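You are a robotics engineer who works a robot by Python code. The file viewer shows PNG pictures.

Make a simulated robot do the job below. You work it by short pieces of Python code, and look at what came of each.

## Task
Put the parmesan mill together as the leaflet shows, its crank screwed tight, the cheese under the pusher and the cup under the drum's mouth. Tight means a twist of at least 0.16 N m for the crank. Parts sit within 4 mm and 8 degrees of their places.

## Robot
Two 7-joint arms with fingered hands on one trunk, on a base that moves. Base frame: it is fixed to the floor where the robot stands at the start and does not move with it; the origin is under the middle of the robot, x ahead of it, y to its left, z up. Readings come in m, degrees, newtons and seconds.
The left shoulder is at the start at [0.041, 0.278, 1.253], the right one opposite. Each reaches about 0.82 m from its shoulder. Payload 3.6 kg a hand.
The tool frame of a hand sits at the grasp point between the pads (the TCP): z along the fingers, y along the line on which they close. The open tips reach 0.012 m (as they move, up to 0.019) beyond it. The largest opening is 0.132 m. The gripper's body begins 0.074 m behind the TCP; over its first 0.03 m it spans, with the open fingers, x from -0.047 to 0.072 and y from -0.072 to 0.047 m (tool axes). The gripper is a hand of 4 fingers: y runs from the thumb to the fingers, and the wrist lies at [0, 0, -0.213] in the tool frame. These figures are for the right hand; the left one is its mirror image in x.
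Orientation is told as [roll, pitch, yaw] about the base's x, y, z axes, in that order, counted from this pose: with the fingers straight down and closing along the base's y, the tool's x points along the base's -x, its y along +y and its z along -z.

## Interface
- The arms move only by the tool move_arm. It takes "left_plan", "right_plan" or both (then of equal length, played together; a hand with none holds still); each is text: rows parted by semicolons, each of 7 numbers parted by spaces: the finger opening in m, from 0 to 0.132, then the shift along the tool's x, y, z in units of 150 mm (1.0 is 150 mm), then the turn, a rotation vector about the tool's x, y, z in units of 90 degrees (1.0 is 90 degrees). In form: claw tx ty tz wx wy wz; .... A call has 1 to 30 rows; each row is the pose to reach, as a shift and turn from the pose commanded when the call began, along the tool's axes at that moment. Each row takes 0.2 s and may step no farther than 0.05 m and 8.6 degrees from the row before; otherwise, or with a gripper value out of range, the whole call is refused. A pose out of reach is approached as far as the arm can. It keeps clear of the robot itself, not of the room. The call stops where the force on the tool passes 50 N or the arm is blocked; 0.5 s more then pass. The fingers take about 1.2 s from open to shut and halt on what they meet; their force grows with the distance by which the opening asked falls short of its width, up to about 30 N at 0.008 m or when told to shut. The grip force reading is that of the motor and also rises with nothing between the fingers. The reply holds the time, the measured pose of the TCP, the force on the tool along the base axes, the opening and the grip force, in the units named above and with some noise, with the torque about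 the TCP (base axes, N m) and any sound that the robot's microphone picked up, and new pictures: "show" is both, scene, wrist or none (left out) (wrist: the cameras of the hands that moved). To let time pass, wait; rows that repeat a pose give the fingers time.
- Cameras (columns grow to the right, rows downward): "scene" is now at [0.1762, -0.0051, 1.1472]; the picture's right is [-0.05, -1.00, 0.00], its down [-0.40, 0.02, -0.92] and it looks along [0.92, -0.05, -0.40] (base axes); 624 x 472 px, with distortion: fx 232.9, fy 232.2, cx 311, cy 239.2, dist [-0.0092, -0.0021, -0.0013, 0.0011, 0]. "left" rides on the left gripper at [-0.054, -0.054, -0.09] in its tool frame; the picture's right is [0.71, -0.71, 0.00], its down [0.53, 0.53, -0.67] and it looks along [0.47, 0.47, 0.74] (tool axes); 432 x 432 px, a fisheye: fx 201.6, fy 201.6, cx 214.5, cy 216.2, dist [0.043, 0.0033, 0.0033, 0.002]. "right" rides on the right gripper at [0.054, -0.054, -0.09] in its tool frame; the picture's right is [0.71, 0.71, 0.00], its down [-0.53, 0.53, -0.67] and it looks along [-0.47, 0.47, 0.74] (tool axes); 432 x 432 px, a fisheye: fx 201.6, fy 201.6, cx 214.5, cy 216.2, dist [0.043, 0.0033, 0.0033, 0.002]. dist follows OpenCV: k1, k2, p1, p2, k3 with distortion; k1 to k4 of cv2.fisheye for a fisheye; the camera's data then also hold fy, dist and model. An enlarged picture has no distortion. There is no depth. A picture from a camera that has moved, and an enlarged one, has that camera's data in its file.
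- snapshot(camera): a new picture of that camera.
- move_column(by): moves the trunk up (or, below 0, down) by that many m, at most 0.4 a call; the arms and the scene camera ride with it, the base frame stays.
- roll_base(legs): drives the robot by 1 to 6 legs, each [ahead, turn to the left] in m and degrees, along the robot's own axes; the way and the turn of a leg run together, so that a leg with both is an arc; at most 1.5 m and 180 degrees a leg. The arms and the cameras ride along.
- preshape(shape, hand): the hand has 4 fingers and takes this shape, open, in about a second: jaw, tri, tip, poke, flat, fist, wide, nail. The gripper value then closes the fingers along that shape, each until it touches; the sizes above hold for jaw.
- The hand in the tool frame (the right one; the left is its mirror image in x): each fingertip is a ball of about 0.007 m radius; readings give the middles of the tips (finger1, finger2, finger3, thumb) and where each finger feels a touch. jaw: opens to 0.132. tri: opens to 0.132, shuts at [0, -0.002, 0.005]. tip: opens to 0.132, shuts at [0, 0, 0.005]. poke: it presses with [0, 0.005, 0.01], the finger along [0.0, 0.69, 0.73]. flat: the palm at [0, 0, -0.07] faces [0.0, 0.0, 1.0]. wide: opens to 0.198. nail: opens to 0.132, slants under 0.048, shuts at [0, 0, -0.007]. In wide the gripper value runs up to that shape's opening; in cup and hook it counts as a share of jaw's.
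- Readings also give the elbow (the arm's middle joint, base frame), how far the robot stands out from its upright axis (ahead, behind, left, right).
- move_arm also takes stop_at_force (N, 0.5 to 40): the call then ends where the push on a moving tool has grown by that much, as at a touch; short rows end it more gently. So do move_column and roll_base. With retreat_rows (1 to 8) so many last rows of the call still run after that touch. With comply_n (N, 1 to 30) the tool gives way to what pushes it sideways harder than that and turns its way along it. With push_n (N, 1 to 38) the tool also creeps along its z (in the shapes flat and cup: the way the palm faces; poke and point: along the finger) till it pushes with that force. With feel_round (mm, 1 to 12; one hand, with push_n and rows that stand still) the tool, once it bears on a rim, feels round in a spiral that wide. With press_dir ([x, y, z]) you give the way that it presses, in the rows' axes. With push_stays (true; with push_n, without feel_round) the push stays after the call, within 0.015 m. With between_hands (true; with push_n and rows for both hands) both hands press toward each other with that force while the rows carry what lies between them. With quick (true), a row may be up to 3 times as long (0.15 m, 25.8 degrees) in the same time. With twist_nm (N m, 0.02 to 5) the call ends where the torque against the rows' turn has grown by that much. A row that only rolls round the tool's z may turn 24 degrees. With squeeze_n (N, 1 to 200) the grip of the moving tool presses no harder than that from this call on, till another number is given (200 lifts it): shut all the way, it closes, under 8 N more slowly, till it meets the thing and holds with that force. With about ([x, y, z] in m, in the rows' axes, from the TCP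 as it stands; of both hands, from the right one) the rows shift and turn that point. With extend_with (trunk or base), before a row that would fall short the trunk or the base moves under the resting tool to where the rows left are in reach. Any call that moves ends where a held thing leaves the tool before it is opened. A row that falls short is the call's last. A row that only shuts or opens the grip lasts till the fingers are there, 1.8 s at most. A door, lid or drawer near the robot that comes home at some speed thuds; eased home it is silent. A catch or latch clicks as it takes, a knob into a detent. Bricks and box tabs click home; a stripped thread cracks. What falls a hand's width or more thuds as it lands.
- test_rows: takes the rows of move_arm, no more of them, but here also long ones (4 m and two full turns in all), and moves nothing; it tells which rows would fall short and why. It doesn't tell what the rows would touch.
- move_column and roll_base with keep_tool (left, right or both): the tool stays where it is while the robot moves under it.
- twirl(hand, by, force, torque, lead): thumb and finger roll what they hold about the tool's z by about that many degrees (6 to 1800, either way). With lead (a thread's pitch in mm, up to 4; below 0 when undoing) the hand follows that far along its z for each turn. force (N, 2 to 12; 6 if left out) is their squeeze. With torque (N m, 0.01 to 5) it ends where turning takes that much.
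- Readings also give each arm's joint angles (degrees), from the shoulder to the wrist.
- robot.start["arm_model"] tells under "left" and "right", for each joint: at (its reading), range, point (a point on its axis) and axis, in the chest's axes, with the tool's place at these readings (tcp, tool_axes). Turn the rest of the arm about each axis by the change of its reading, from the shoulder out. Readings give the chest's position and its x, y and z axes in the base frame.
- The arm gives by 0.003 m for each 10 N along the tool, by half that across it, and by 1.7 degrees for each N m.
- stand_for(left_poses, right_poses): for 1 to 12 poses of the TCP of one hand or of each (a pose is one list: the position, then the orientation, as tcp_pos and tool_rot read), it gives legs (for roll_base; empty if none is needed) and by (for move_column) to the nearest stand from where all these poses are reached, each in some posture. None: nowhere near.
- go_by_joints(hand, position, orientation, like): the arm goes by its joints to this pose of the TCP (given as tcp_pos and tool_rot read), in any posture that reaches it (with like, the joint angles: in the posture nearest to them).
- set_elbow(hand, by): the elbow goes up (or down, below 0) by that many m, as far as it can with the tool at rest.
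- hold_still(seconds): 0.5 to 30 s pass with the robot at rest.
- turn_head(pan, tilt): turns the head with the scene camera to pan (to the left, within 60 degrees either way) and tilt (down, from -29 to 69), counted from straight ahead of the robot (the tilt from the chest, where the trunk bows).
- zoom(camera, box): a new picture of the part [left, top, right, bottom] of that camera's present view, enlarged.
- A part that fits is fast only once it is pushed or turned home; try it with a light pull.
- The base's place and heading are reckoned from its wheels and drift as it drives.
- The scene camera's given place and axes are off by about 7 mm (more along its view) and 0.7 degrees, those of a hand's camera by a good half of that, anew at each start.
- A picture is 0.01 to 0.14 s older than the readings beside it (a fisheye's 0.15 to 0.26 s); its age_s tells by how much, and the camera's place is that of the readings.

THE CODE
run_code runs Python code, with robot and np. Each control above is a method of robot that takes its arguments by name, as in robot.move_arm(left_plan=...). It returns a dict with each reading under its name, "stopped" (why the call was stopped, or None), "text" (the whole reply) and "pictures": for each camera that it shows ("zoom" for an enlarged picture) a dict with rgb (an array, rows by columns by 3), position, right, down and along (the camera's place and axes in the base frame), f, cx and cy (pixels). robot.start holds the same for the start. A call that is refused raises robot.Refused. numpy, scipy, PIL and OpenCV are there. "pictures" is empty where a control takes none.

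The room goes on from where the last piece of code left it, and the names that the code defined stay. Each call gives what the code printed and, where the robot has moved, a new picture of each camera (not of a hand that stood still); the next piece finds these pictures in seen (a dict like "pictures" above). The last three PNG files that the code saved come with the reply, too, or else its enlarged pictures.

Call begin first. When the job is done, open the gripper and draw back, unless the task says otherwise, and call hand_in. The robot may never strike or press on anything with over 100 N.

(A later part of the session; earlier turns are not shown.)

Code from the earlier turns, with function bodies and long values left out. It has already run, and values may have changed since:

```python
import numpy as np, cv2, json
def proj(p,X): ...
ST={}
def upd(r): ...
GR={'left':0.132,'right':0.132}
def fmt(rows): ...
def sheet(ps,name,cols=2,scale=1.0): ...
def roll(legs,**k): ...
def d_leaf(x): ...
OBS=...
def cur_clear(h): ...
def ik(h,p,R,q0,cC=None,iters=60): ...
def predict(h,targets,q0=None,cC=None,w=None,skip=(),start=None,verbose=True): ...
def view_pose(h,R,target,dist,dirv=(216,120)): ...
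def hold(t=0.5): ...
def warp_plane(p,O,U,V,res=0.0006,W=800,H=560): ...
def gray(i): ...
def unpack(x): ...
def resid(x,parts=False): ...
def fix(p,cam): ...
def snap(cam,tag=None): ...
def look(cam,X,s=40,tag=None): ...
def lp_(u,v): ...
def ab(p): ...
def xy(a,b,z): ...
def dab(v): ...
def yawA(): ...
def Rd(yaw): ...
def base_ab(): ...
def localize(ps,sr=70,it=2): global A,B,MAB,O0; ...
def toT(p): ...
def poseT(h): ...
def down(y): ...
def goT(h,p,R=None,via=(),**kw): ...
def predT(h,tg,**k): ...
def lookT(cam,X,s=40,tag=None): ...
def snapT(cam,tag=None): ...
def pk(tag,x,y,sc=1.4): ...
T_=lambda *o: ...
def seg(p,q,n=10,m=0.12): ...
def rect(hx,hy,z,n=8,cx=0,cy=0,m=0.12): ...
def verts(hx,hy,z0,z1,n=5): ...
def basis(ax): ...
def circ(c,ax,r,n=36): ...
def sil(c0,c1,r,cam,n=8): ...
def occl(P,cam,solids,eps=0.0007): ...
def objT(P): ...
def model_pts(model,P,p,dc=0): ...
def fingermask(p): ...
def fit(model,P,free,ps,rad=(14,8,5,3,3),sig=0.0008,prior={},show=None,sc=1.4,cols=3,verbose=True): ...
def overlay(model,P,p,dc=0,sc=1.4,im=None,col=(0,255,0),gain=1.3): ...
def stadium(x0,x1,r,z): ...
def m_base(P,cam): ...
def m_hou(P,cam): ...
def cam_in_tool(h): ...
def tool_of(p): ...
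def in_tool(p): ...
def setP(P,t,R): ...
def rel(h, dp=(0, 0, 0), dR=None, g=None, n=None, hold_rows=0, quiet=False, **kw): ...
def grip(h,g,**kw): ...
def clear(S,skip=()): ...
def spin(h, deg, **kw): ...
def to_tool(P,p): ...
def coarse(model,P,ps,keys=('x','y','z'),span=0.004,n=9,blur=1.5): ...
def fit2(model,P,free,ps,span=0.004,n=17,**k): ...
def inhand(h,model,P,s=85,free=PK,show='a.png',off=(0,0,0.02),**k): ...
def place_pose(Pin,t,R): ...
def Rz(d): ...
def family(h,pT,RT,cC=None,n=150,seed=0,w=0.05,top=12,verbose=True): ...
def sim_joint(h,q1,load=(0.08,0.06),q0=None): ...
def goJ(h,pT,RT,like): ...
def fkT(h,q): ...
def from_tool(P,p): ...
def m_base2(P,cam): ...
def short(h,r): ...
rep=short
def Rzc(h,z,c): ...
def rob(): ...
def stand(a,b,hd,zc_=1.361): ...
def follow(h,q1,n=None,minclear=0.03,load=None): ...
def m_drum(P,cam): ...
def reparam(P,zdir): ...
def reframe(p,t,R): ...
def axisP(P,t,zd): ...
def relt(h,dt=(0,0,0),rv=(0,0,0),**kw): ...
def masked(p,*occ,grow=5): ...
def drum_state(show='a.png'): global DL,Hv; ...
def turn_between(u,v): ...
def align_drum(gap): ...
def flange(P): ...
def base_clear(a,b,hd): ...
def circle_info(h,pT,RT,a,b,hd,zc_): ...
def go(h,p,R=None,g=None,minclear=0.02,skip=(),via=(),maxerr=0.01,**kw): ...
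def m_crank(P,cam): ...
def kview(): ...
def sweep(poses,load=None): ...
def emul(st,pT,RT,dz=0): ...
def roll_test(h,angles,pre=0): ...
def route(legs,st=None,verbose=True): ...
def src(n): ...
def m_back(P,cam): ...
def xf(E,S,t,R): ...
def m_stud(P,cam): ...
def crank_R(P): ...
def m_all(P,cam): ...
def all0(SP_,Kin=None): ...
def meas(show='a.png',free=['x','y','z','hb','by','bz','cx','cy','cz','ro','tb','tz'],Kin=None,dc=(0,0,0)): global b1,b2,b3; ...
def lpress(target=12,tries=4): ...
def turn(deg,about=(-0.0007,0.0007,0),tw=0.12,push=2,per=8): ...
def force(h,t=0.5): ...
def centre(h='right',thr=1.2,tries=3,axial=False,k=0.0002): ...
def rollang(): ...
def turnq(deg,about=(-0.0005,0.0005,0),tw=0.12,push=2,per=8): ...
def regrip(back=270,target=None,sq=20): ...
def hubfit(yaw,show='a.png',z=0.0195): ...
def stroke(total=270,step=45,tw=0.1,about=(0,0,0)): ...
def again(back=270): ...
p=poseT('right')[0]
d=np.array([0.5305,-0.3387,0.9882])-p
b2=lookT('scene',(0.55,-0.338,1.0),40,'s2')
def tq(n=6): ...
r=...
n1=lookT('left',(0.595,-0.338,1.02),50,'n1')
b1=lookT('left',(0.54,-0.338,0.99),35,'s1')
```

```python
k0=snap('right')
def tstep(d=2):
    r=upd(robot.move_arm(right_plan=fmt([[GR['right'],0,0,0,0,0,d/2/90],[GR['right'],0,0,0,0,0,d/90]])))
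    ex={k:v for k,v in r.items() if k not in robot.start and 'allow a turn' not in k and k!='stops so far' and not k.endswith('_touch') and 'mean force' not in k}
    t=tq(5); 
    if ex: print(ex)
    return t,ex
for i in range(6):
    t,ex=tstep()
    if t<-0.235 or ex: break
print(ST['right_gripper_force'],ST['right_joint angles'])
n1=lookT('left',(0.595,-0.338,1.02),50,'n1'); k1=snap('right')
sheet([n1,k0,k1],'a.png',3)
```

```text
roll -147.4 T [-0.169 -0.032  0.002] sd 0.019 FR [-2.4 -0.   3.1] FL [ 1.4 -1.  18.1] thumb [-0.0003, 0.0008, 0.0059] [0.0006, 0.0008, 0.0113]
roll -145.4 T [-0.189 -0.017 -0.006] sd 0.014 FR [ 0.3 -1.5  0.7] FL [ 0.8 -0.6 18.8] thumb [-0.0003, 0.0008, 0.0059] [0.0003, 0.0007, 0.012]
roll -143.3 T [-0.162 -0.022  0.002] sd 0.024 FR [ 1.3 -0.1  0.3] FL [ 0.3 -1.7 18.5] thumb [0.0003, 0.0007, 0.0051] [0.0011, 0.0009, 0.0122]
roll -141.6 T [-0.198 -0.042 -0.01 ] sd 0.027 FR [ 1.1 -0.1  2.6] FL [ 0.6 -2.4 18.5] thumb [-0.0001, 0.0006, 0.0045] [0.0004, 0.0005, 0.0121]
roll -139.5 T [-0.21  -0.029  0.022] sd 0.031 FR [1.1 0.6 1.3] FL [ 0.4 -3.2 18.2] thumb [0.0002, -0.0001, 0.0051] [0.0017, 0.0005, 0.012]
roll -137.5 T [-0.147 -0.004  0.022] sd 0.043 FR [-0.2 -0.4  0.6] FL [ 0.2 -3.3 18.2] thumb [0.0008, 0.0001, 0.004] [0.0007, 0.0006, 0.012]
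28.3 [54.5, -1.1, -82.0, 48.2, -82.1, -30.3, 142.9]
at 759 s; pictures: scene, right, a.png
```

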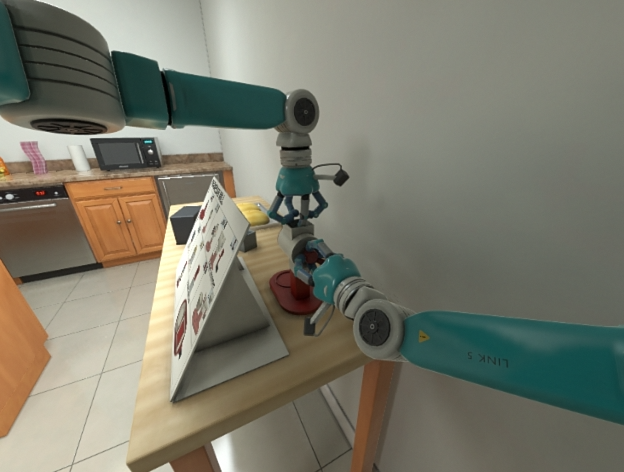

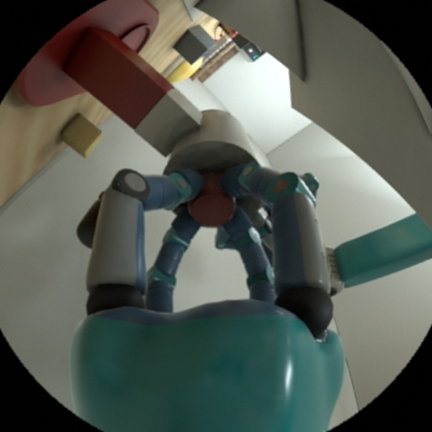

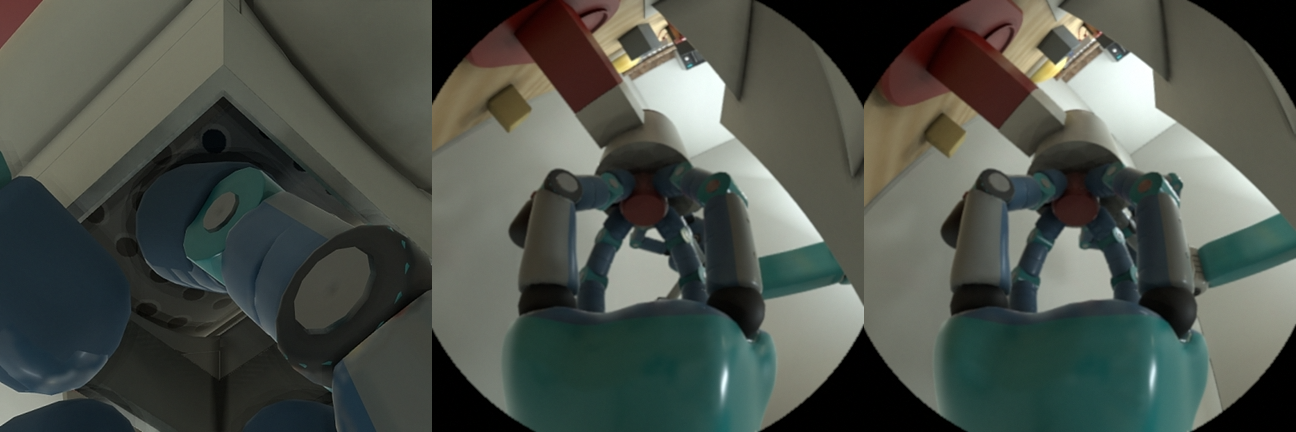

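```python
print(poseT('left')[0])
r=rel('left',(0,0.0,0.0075),n=5,hold_rows=2)
r=hold(0.5); rep('left',r); rep('right',r); print(r.get('left_touch'))
p=poseT('left')[0]
r=rel('left',(0.5975-p[0],-0.331-p[1],0),n=3,hold_rows=2)
r=rel('left',(0,0,-0.007),n=7,stop_at_force=2.5)
print(r.get('left_touch'))
n1=lookT('left',(0.595,-0.338,1.02),60,'n1'); b2=lookT('scene',(0.595,-0.338,1.04),30,'s2')
sheet([n1,b2],'a.png',2)
```

```text
[ 0.5964 -0.3424  1.029 ]
left [ 0.5985 -0.3405  1.0312] rpy [  0.5  -1.4 -89.9] F [ 1.9 -1.9  8.7] T [-0.07  0.01  0.01] w 0.0001 gf 0.1  
left [ 0.5973 -0.3406  1.0302] rpy [  0.4  -1.3 -90.1] F [ 0.5 -1.6  8.5] T [-0.08 -0.02  0.01] w 0.0001 gf 0.0  
right [ 0.5338 -0.3403  0.9871] rpy [ 90.1  -2.2 -89.8] F [-1.  -0.1  2. ] T [-0.06 -0.03  0.  ] w 0.0287 gf 27.9  
[None, None, None, [-0.0015, -0.0025, 0.0144]]
left [ 0.5988 -0.3317  1.031 ] rpy [  0.2  -1.2 -90.2] F [-1.  -1.3  6.3] T [-0.01  0.02  0.03] w 0.0001 gf 0.0  
left [ 0.5987 -0.3316  1.031 ] rpy [  0.3  -1.4 -90.2] F [ 0.1 -0.8  4.4] T [-0.02  0.01  0.  ] w 0.0001 gf 0.0 stopped in row 3 (left hand): the force on the tool changed by as much as was asked; the c 
[None, None, None, [-0.0027, 0.0, 0.0127]]
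at 764 s; pictures: scene, left, a.png
```

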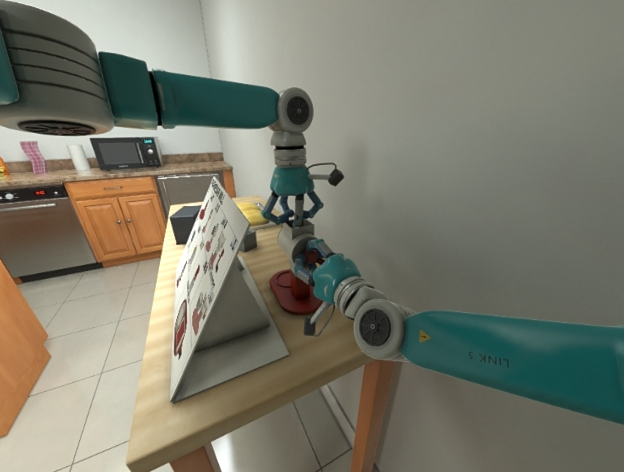

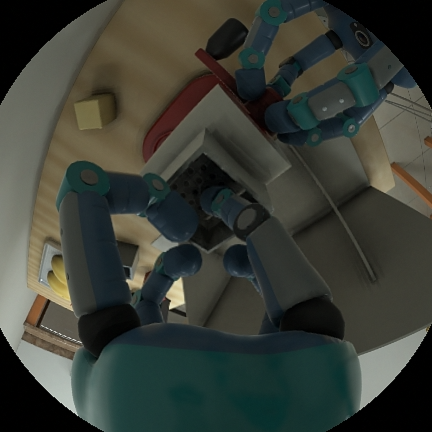

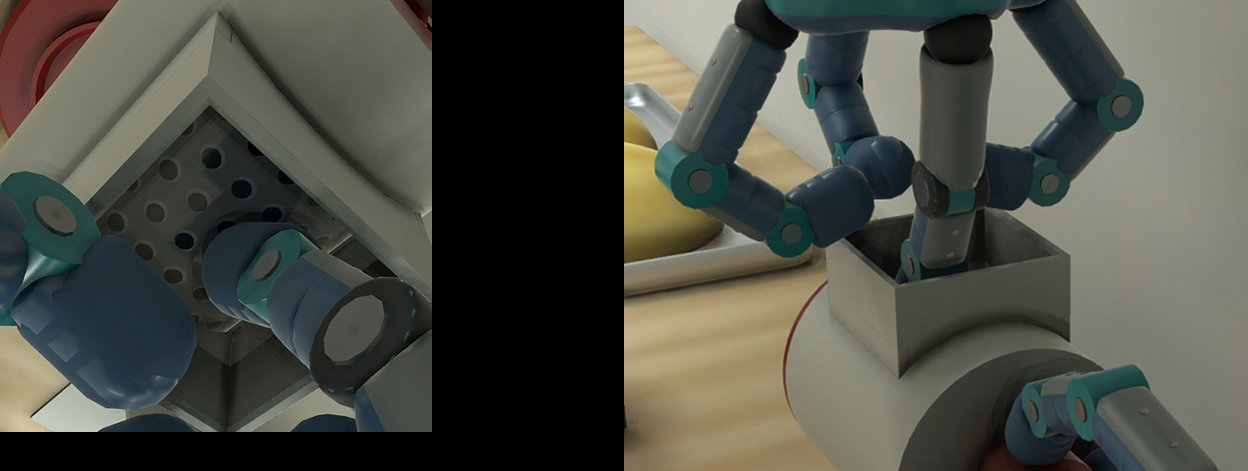

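```python
lpress(20,tries=8)
print(centre(thr=1.5,axial=True))
tq(5)
n0=lookT('left',(0.595,-0.338,1.02),50,'n1')
for i in range(5):
    t,ex=tstep(2)
    print(poseT('left')[0])
    if t<-0.235 or ex: break
print(ST['right_gripper_force'],ST['right_joint angles'])
n1=lookT('left',(0.595,-0.338,1.02),50,'n1'); k1=snap('right')
sheet([n0,n1,k1],'a.png',3)
```

```text
left [ 0.5964 -0.3313  1.0293] rpy [  0.8  -1.5 -90.2] F [-1.6  2.8 22.1] T [-0.05 -0.04  0.  ] w 0.0001 gf 0.1  
right [ 0.5337 -0.3402  0.9872] rpy [ 90.1  -2.3 -89.9] F [ 3.  -1.5 -0.2] T [-0.03  0.    0.04] w 0.0286 gf 28.0  
[0.1198 0.049  0.25  ]
roll -137.4 T [-0.046 -0.004 -0.012] sd 0.026 FR [ 0.2 -0.4  0. ] FL [-0.3  2.4 20.6] thumb [-0.0012, 0.0016, 0.0044] [-0.0021, 0.0021, 0.0101]
roll -135.7 T [-0.157 -0.008 -0.01 ] sd 0.016 FR [ 1.6 -0.8 -0.5] FL [ 0.3  1.4 21.5] thumb [-0.0002, -0.0008, 0.0045] [-0.0005, 0.0006, 0.0117]
[ 0.5975 -0.3317  1.0286]
roll -133.9 T [-0.176 -0.001 -0.012] sd 0.021 FR [ 1.6 -0.3  0.2] FL [-0.9  0.5 21.3] thumb [-0.0002, 0.0021, 0.0056] [-0.0012, 0.0017, 0.014]
[ 0.5975 -0.332   1.0311]
roll -131.9 T [-0.188 -0.031 -0.014] sd 0.029 FR [-1.3 -0.7  0.1] FL [ 0.7 -0.9 20.7] thumb [-0.0001, 0.0, 0.0052] [-0.001, 0.0008, 0.0123]
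[ 0.5979 -0.3335  1.0292]
roll -129.5 T [-0.217 -0.008  0.01 ] sd 0.029 FR [-0.3  1.1 -0.4] FL [ 0.5 -1.8 20.7] thumb [-0.0001, 0.0, 0.0052] [-0.0015, 0.0009, 0.0121]
[ 0.5978 -0.3338  1.0293]
roll -127.8 T [-0.234 -0.069 -0.004] sd 0.034 FR [-0.5  1.3  2.6] FL [ 0.8 -2.6 20. ] thumb [-0.0004, 0.0013, 0.0049] [-0.0013, 0.0008, 0.012]
[ 0.5977 -0.3341  1.0292]
28.8 [54.2, -1.3, -81.5, 47.7, -83.3, -30.0, 153.2]
at 799 s; pictures: scene, right, a.png
```

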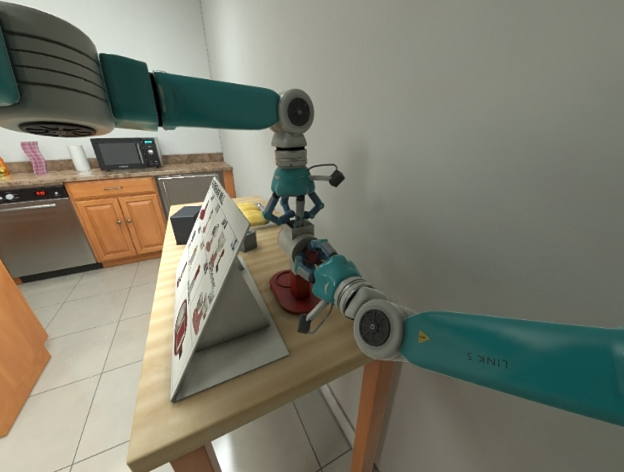

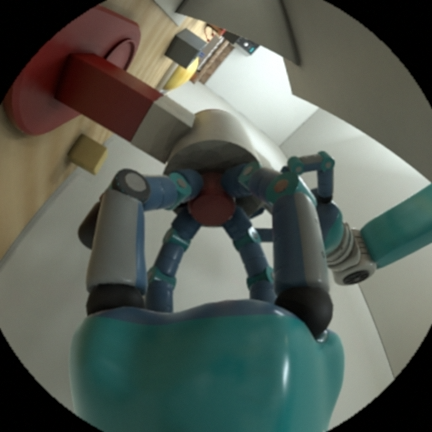

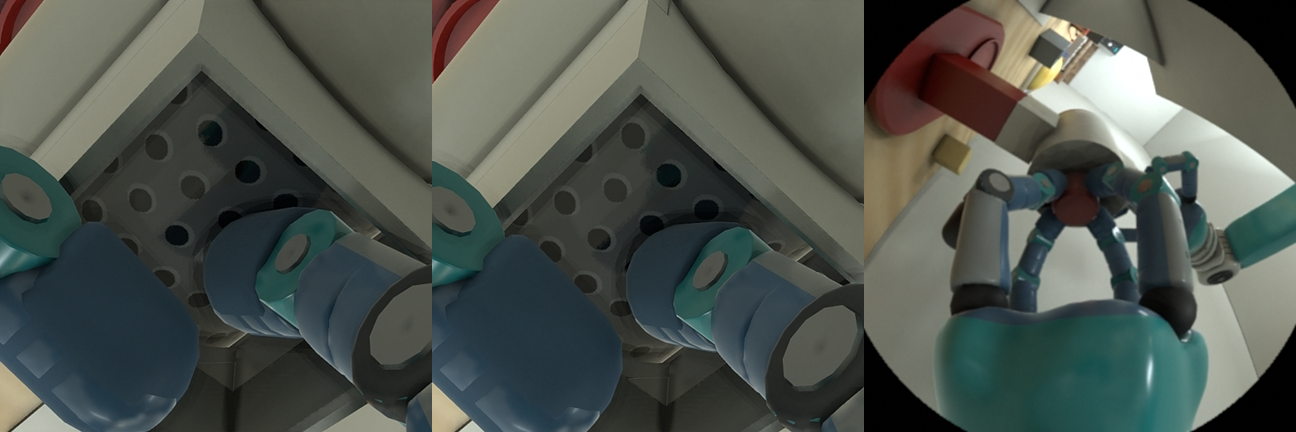

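```python
for i in range(2):
    t,ex=tstep(2)
    print(poseT('left')[0])
    if t<-0.255 or ex: break
t=tq(10)
```

```text
roll -125.6 T [-0.228 -0.025  0.004] sd 0.027 FR [-0.2  1.4  0.1] FL [ 0.7 -3.2 20.3] thumb [-0.0004, 0.0013, 0.0049] [-0.001, 0.0005, 0.0124]
[ 0.5976 -0.334   1.0298]
roll -123.8 T [-0.235 -0.017 -0.004] sd 0.025 FR [ 1.7  1.  -0.6] FL [ 0.1 -3.4 20.7] thumb [-0.0004, 0.0013, 0.0049] [-0.0016, 0.0007, 0.0112]
[ 0.5974 -0.3342  1.0299]
roll -123.8 T [-0.19  -0.031 -0.006] sd 0.028 FR [ 1.5  1.5 -0.8] FL [ 0.  -3.5 20.7] thumb [0.0003, 0.0005, 0.0049] [0.0001, 0.0006, 0.0122]
at 811 s; pictures: scene, right
```

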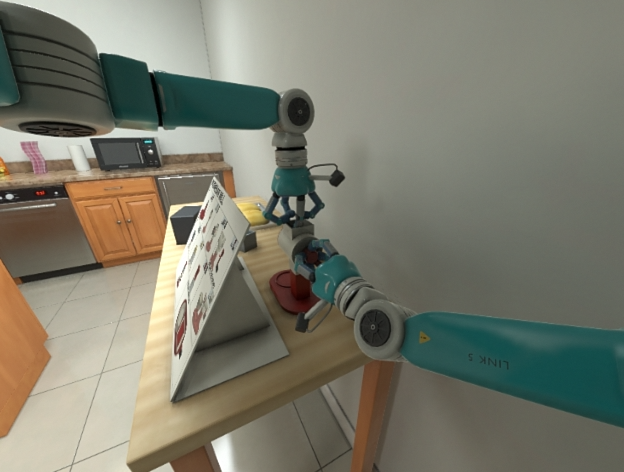

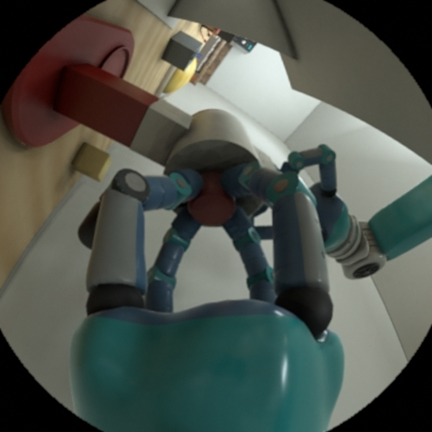

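```python
n2=lookT('left',(0.595,-0.338,1.02),50,'n1')
def br(v,g=2.2): return np.clip(np.asarray(v['rgb']).astype(float)*g,0,255)
sheet([br(n0),br(n1),br(n2)],'a.png',3,1.4)
for v in (n0,n1,n2): print(proj(v,np.array([0.59,-0.345,1.0175])).round(1), v['position'].round(4))
hold(0.5)
```

```text
[210.8 166.1] [ 0.5423 -0.3782  1.1145]
[208.4 165.1] [ 0.5428 -0.3781  1.1183]
[207.8 165.3] [ 0.5411 -0.3805  1.1175]
at 812 s; pictures: scene, a.png
```

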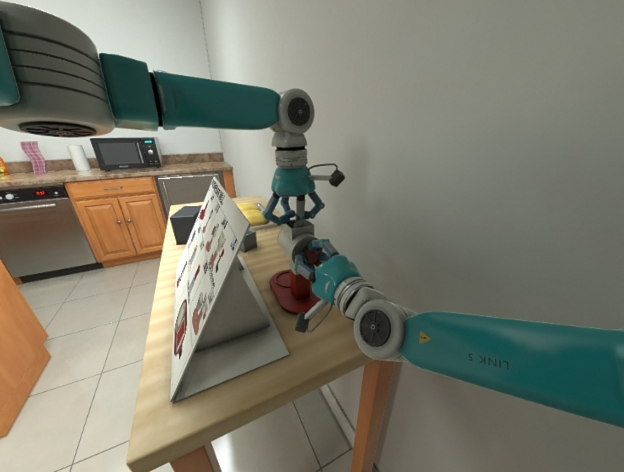

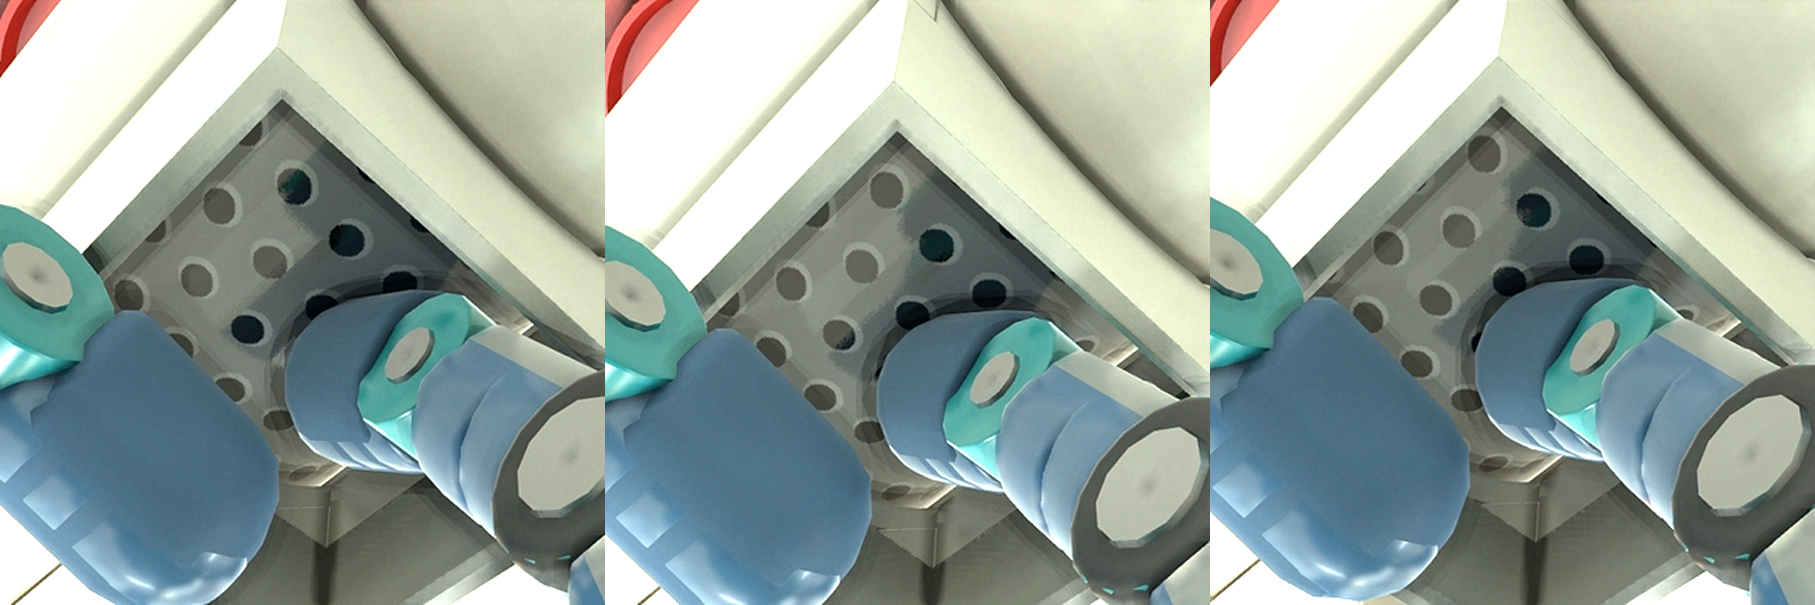

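```python
r=upd(robot.move_arm(right_plan=fmt([[GR['right'],0,0,0,0,0,1.5/90],[GR['right'],0,0,0,0,0,3/90]])))
print(dab(r['right_wrist_torque']).round(3),r['stopped'],[k for k in r if k not in robot.start])
t=tq(3); t=tq(3)
n3=lookT('left',(0.595,-0.338,1.02),50,'n1'); k2=snap('right')
d=np.abs(np.asarray(k2['rgb']).astype(float)-np.asarray(k0['rgb']))
sheet([cv2.resize(br(k,1.6)[170:270,60:160].astype(np.uint8),None,fx=4,fy=4,interpolation=cv2.INTER_CUBIC) for k in(k0,k2)]+[br(n3)],'a.png',3)
```

```text
[-0.29  -0.026 -0.06 ] None ['left_touch', 'right_touch', "right joints allow a turn about the tool's z of", 'stops so far']
roll -120.8 T [-0.225 -0.028 -0.03 ] sd 0.032 FR [-1.8  1.   0.3] FL [ 0.3 -4.3 19.6] thumb [0.0003, 0.0005, 0.0049] [-0.0019, 0.0019, 0.0124]
roll -120.7 T [-0.228 -0.019 -0.01 ] sd 0.013 FR [-1.8  0.8 -0.2] FL [ 1.  -4.4 19.5] thumb [0.0005, -0.0004, 0.0048] [-0.0024, 0.0015, 0.0111]
at 816 s; pictures: scene, right, a.png
```

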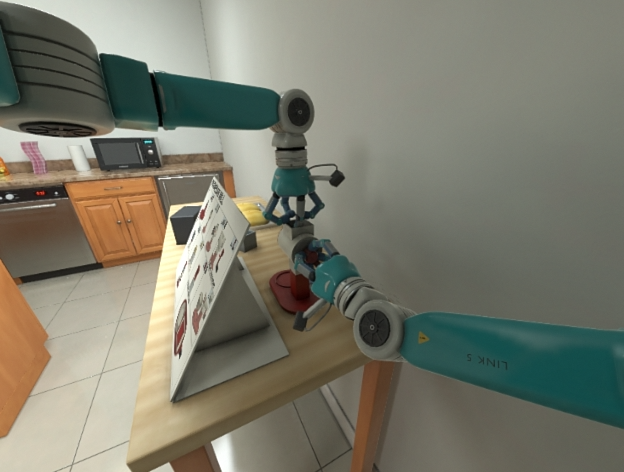

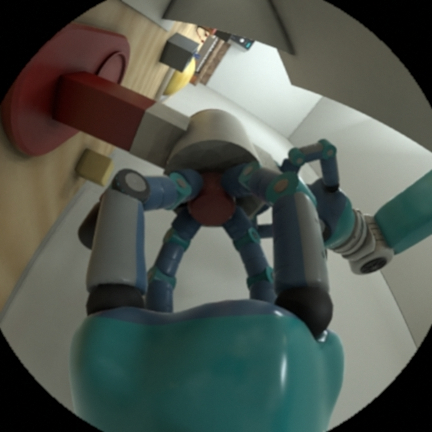

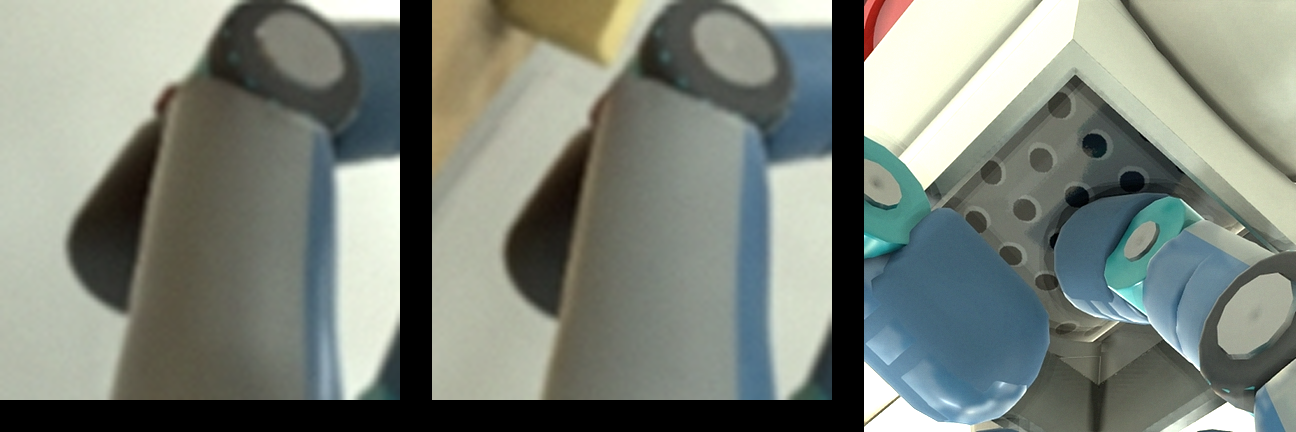

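```python
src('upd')
_upd0=upd
KNOWN=set(robot.start)|{'left_touch','right_touch','stops so far','left_mean force','right_mean force'}
def upd(r):
    ex={k:v for k,v in r.items() if k not in KNOWN and 'allow a turn' not in k and not k.startswith('stopped in')}
    if ex: print('   EXTRA',ex)
    return _upd0(r)
r=grip('right',0.048)
r=rel('right',(-0.045,0,0),n=4)
r=hold(0.5); rep('left',r)
for i in range(3):
    F,T=force('left')
    if abs(F[1])<1.2: break
    rel('left',(0,np.clip(F[1]*0.0004,-0.0015,0.0015),0),n=2,quiet=True)
r=hold(1.0); rep('left',r)
b2=lookT('scene',(0.57,-0.338,0.97),50,'s2'); b3=lookT('right',(0.56,-0.338,0.96),100,'s3')
sheet([b2,b3],'a.png',2)
```

```text
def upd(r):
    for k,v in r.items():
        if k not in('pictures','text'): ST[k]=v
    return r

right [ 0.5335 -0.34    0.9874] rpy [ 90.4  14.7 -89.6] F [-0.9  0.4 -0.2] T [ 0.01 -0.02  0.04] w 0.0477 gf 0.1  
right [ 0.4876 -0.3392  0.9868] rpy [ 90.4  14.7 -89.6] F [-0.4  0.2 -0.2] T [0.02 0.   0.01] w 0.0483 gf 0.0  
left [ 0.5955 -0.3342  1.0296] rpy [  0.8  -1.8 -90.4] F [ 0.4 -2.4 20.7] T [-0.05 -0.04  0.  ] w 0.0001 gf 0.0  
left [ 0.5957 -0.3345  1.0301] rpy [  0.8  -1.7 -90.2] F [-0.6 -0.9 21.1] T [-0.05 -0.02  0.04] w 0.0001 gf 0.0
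at 823 s; pictures: scene, right, a.png
```

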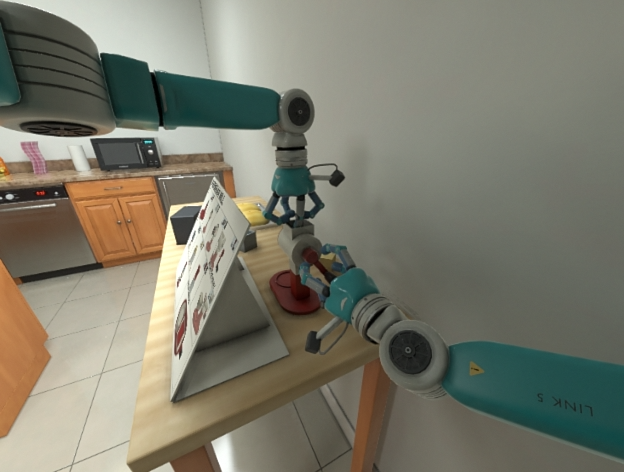

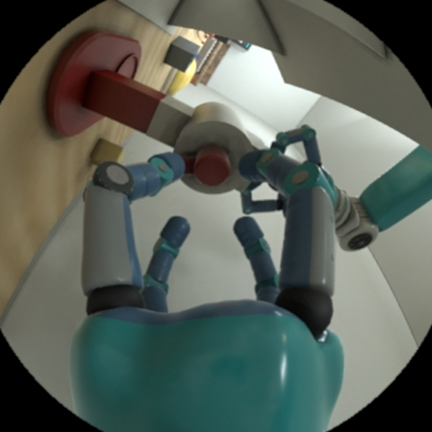

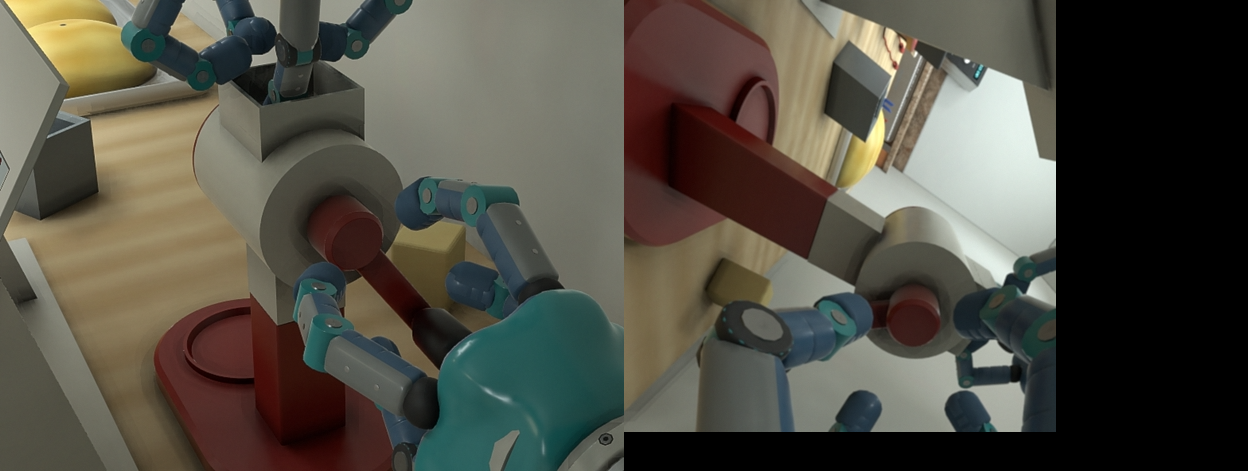

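```python
r=rel('left',(0,0,0.016),n=12)
r=rel('left',(0,-0.002,0.014),n=5)
r=rel('left',(0,0,0.06),n=4)
r=rel('right',(-0.02,0,0),n=2)
print(cur_clear('right'))
rows=[[GR['right'],0,0,0,0,0,-240*i/16/90] for i in range(1,17)]
r=upd(robot.move_arm(right_plan=fmt(rows))); rep('right',r); print(r['right_joint angles'],ab(r['right_elbow']),cur_clear('right'))
hold(1.0)
b1=lookT('left',(0.59,-0.338,1.0),80,'m1'); b2=lookT('scene',(0.57,-0.338,0.96),50,'m2'); b3=lookT('right',(0.56,-0.338,0.96),90,'m3')
sheet([b1,b2,b3],'a.png',3)
```

```text
left [ 0.597  -0.3312  1.0329] rpy [  0.1  -0.9 -90.1] F [-0.   0.4  0.1] T [ 0.    0.   -0.02] w 0.0001 gf 0.0  
left [ 0.5975 -0.3351  1.0474] rpy [  0.1  -0.9 -90.1] F [-0.8  0.6 -0.1] T [-0.01 -0.02 -0.02] w 0.0001 gf 0.1  
left [ 0.5974 -0.334   1.1065] rpy [  0.2  -0.9 -90.1] F [-0.3 -0.6  0. ] T [ 0.02  0.   -0.02] w 0.0001 gf 0.0  
right [ 0.4678 -0.3408  0.9871] rpy [ 90.3  14.6 -89.6] F [-0.1 -0.6 -0.3] T [ 0.03 -0.04  0.  ] w 0.0483 gf 0.1  
[(0.027, 'wall', 'elbow'), (0.052, 'stud', 'finger'), (0.066, 'mill', 'finger')]
right [ 0.4675 -0.3403  0.987 ] rpy [-90.3  45.4  90.2] F [-0.1 -0.9  0.2] T [-0.    0.01  0.  ] w 0.0483 gf 0.1  
[77.8, 4.2, -125.5, 72.2, -42.6, -63.3, -73.7] [ 0.1061 -0.4409  1.2189] [(0.027, 'wall', 'elbow'), (0.051, 'stud', 'finger'), (0.065, 'mill', 'finger')]
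at 835 s; pictures: scene, right, left, a.png
```

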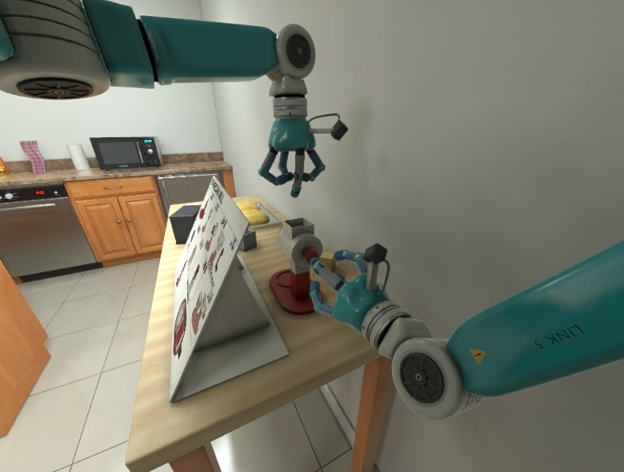

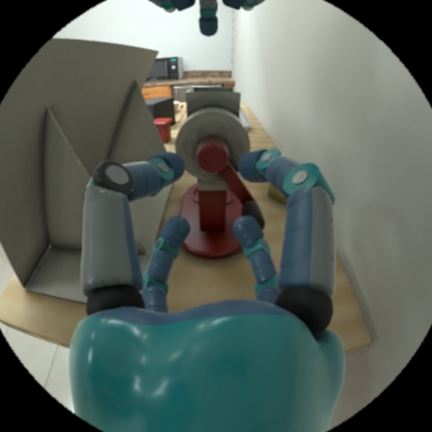

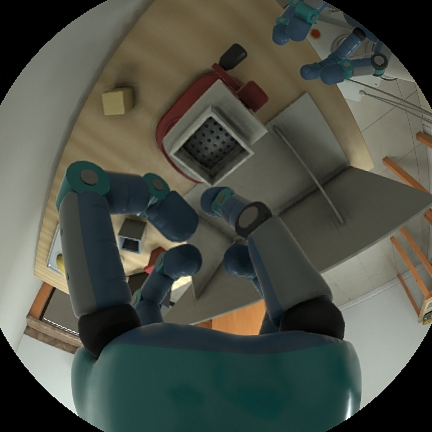

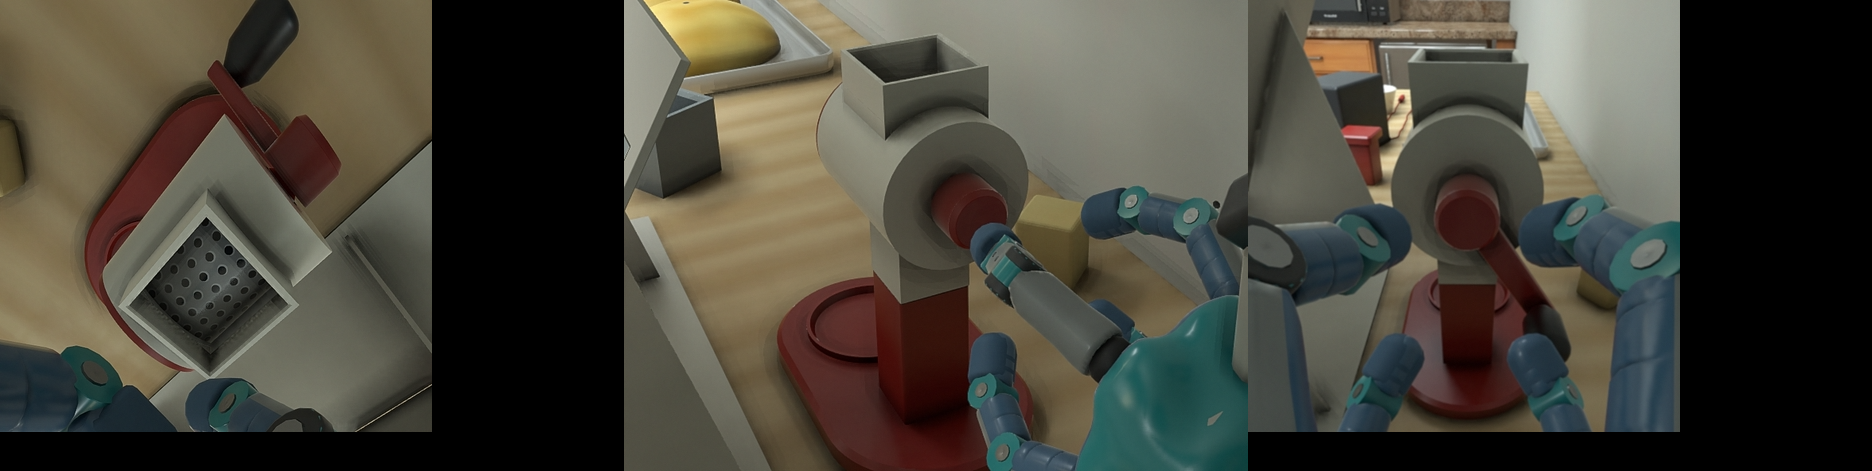

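```python
goT('left',(0.60,-0.335,1.15),down(-90))
r=upd(robot.preshape(shape='jaw',hand='left')); GR['left']=0.11; grip('left',0.11)
hold(0.5)
c3=lookT('left',(0.695,-0.47,0.86),30,'c3')
goT('left',(0.558,0.035,1.228),down(-124),via=[((0.59,-0.25,1.21),down(-100))])
sheet([c3],'a.png',1)
LD=None
legs=[[-0.025,0],[-0.118,-26.8],[-0.118,-26.4]]
ps=route(legs); sweep(ps)
```

```text
left at [ 0.5978 -0.3338  1.1519] err 0.0031 rot err 0.2 F [-0.5 -0.3  0.4] w 0.0001 q [ 84.  37. -61.  57.  84. -99.  82.] elbow [ 0.53 -0.05  1.32] [(0.101, 'mill', 'finger'), (0.109, 'leaf', 'knuckle')]  
left [ 0.598  -0.3334  1.1516] rpy [  0.    0.1 -90.2] F [ 0.  -0.3 -0.1] T [-0.04 -0.   -0.04] w 0.1073 gf 0.0  
left at [0.56   0.0328 1.2286] err 0.0031 rot err 0.3 F [ 0.  -0.1 -0.6] w 0.1082 q [ 62. 113. -48. 124. 115. -91.  44.] elbow [0.47 0.31 1.42] [(0.221, 'leaf', 'finger'), (0.304, 'gus', 'finger')]  
ends [ -0.027   0.186 -99.6  ]
sweep [(0.027, 'wall', 'r elbow'), (0.05, 'stud', 'r finger'), (0.064, 'mill', 'r finger'), (0.074, 'back', 'r shoulder')] base 0.033
at 841 s; pictures: scene, left, a.png
```

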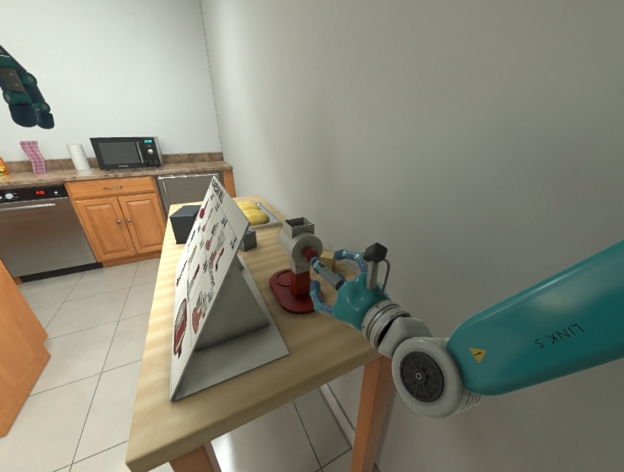

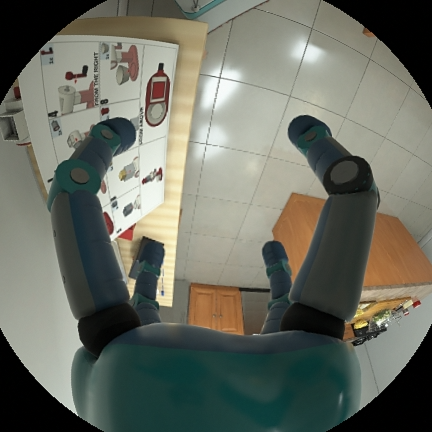

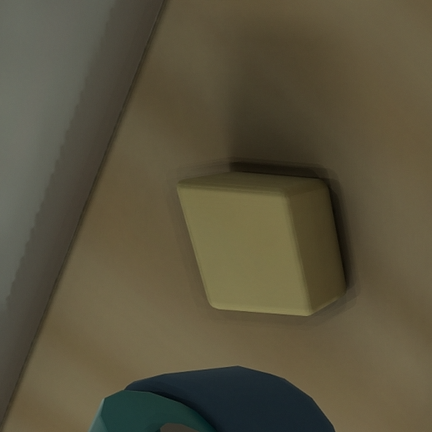

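```python
r=roll([[-0.04,0],[-0.105,-24]])
print(cur_clear('right'),cur_clear('left'))
legs=[[-0.118,-26]]
ps=route(legs); sweep(ps)
r=roll(legs)
r=upd(robot.turn_head(pan=55,tilt=28))
localize([look('scene',xy(0.67,-0.13,0.97),80)])
print(cur_clear('right'),cur_clear('left'),poseT('right')[0],poseT('left')[0])
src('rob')
```

```text
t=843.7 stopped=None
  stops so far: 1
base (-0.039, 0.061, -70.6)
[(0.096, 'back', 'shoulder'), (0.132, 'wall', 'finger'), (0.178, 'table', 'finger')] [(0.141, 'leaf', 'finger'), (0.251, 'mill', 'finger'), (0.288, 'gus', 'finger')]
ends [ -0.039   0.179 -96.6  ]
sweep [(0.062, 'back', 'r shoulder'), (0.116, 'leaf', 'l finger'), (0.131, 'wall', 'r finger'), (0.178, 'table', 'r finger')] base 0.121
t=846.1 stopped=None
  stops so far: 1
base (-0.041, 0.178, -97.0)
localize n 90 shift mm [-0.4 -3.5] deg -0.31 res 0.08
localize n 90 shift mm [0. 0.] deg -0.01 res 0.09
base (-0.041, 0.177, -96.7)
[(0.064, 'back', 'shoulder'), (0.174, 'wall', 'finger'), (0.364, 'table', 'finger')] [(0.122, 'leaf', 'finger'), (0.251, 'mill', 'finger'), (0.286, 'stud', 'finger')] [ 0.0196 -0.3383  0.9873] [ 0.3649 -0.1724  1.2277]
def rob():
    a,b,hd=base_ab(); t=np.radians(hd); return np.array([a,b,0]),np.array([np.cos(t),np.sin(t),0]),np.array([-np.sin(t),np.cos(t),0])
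at 847 s; pictures: scene, right, left, 1352_zoom.png
```

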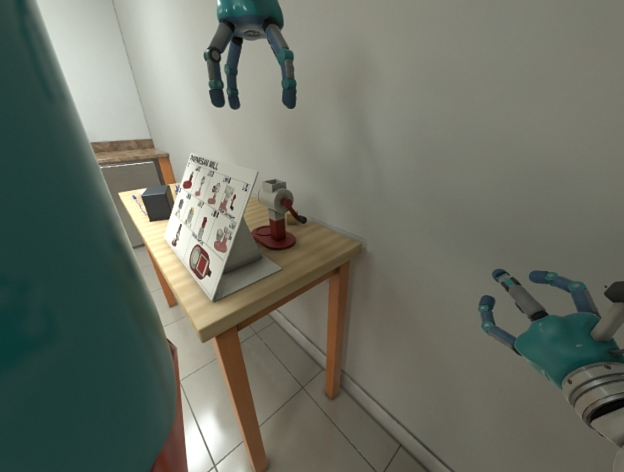

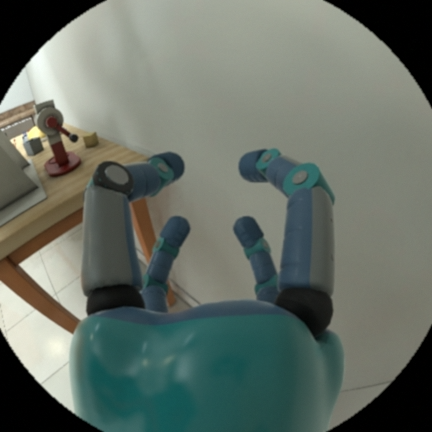

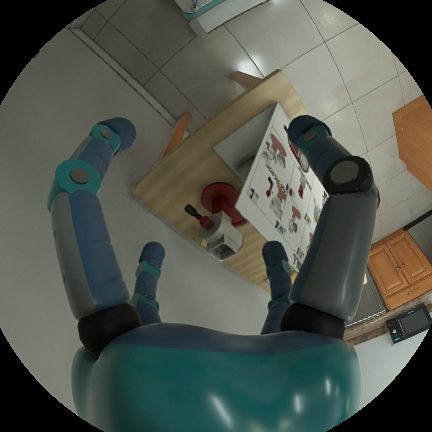

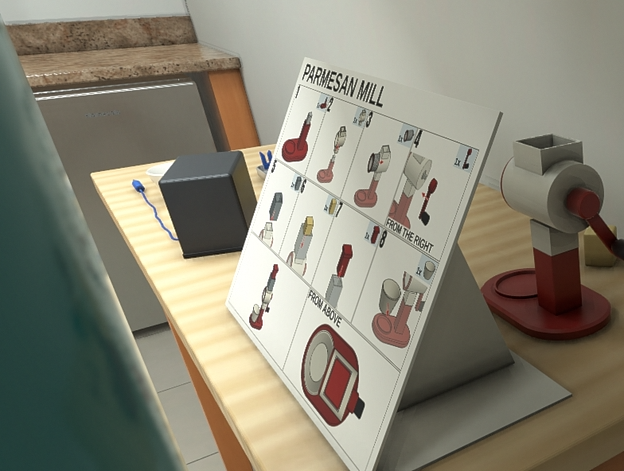

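```python
OBS['table2']=([-0.6,0.8,0],[0.0,1.8,1.0])
OBS['stud']=([0.505,-0.42,0.90],[0.56,-0.30,1.01])
for legs in ([[-0.30,-83]],[[-0.35,-93]],[[-0.1,-35],[-0.25,-58]],[[-0.1,-40],[-0.3,-50]]):
    ps=route(legs); sweep(ps)
print(ab(ST['right_elbow']),ab(ST['left_elbow']))
```

```text
ends [   0.19    0.33 -179.7 ]
sweep [(0.037, 'back', 'r elbow'), (0.122, 'leaf', 'l finger'), (0.174, 'wall', 'r finger'), (0.251, 'mill', 'l finger')] base 0.132
ends [   0.236    0.33  -189.7  ]
sweep [(0.039, 'back', 'r elbow'), (0.122, 'leaf', 'l finger'), (0.174, 'wall', 'r finger'), (0.227, 'table2', 'r elbow')] base 0.111
ends [   0.252    0.311 -189.7  ]
sweep [(0.028, 'back', 'r elbow'), (0.121, 'leaf', 'l finger'), (0.174, 'wall', 'r finger'), (0.24, 'table2', 'r elbow')] base 0.093
ends [   0.305    0.323 -186.7  ]
sweep [(0.024, 'back', 'r elbow'), (0.121, 'leaf', 'l finger'), (0.174, 'wall', 'r finger'), (0.243, 'table2', 'r elbow')] base 0.124
[-0.2923 -0.1217  1.2143] [0.5236 0.0694 1.4267]
at 847 s; pictures: none, as the robot has not moved
```

```python
for legs in ([[-0.2,-30],[-0.22,-63]],[[-0.25,-35],[-0.2,-60]],[[-0.3,-45],[-0.15,-52]]):
    ps=route(legs); sweep(ps)
```

```text
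ends [   0.252    0.404 -189.7  ]
sweep [(0.06, 'back', 'r elbow'), (0.122, 'leaf', 'l finger'), (0.174, 'wall', 'r finger'), (0.18, 'table2', 'r fore')] base 0.134
ends [   0.267    0.426 -191.7  ]
sweep [(0.062, 'back', 'r elbow'), (0.122, 'leaf', 'l finger'), (0.153, 'table2', 'r fore'), (0.174, 'wall', 'r finger')] base 0.123
ends [   0.269    0.426 -193.7  ]
sweep [(0.06, 'back', 'r elbow'), (0.122, 'leaf', 'l finger'), (0.144, 'table2', 'r fore'), (0.174, 'wall', 'r finger')] base 0.134
at 847 s; pictures: none, as the robot has not moved
```

```python
r=roll([[-0.2,-30]])
print(cur_clear('right'),cur_clear('left'))
legs=[[-0.22,-63]]; ps=route(legs); sweep(ps)
r=roll(legs)
print(cur_clear('right'),cur_clear('left'))
a_,b_,h_=base_ab()
for L in (0.6,0.7): 
    ps=route([[-L,0],[-0.1,-(h_%360-180)]]); sweep(ps)
```

```text
t=850.0 stopped=None
  stops so far: 1
base (0.038, 0.353, -127.6)
[(0.059, 'back', 'elbow'), (0.371, 'table2', 'shoulder'), (0.4, 'wall', 'finger')] [(0.217, 'leaf', 'finger'), (0.319, 'wall', 'finger'), (0.336, 'stud', 'finger')]
ends [   0.245    0.398 -190.6  ]
sweep [(0.059, 'back', 'r elbow'), (0.181, 'table2', 'r fore'), (0.217, 'leaf', 'l finger'), (0.303, 'wall', 'l elbow')] base 0.134
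t=853.8 stopped=None
  stops so far: 1
base (0.24, 0.394, 168.9)
[(0.153, 'back', 'finger'), (0.179, 'table2', 'fore'), (0.665, 'table', 'fore')] [(0.248, 'back', 'finger'), (0.31, 'wall', 'elbow'), (0.412, 'leaf', 'upper')]
ends [  0.929   0.275 180.   ]
sweep [(0.11, 'leaf', 'l finger'), (0.153, 'back', 'r finger'), (0.172, 'wall', 'l elbow'), (0.176, 'table', 'r finger')] base 0.166
ends [  1.027   0.255 180.   ]
sweep [(0.11, 'leaf', 'l finger'), (0.152, 'wall', 'l elbow'), (0.153, 'back', 'r finger'), (0.162, 'table', 'r finger')] base 0.166
at 854 s; pictures: scene, right, left
```

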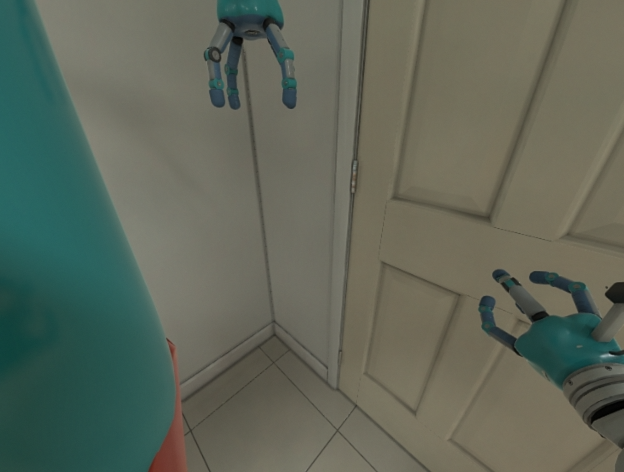

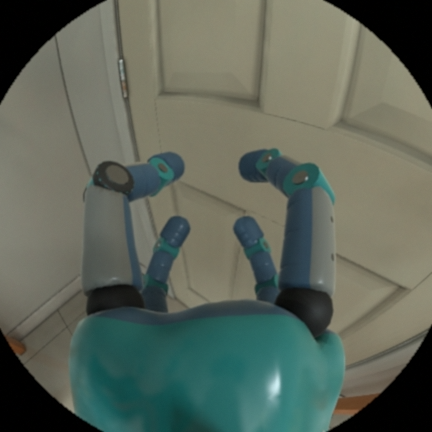

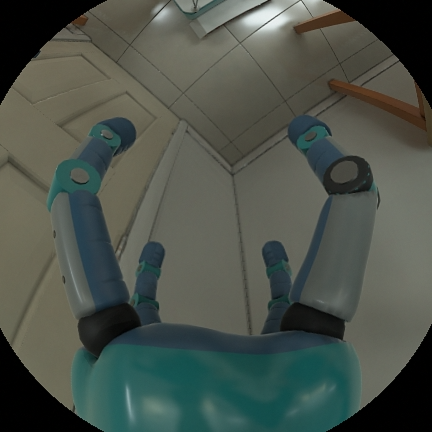

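```python
r=roll([[-0.68,0],[-0.1,11.1]])
r=upd(robot.turn_head(pan=50,tilt=30))
localize([look('scene',xy(0.67,-0.13,0.97),100)])
print(cur_clear('right'),cur_clear('left'),poseT('right')[0],poseT('left')[0])
```

```text
t=858.9 stopped=None
  stops so far: 1
base (0.992, 0.268, -179.3)
localize n 90 shift mm [-3.3 -9.7] deg -0.98 res 0.10
localize n 88 shift mm [-0.   0.1] deg 0.06 res 0.11
base (0.993, 0.28, -178.3)
[(0.169, 'table', 'finger'), (0.219, 'leaf', 'finger'), (0.241, 'gus', 'finger')] [(0.11, 'leaf', 'finger'), (0.174, 'wall', 'elbow'), (0.204, 'mill', 'finger')] [0.4906 0.1452 0.9864] [ 0.7051 -0.1705  1.2267]
at 860 s; pictures: scene, right, left, 1360_zoom.png
```

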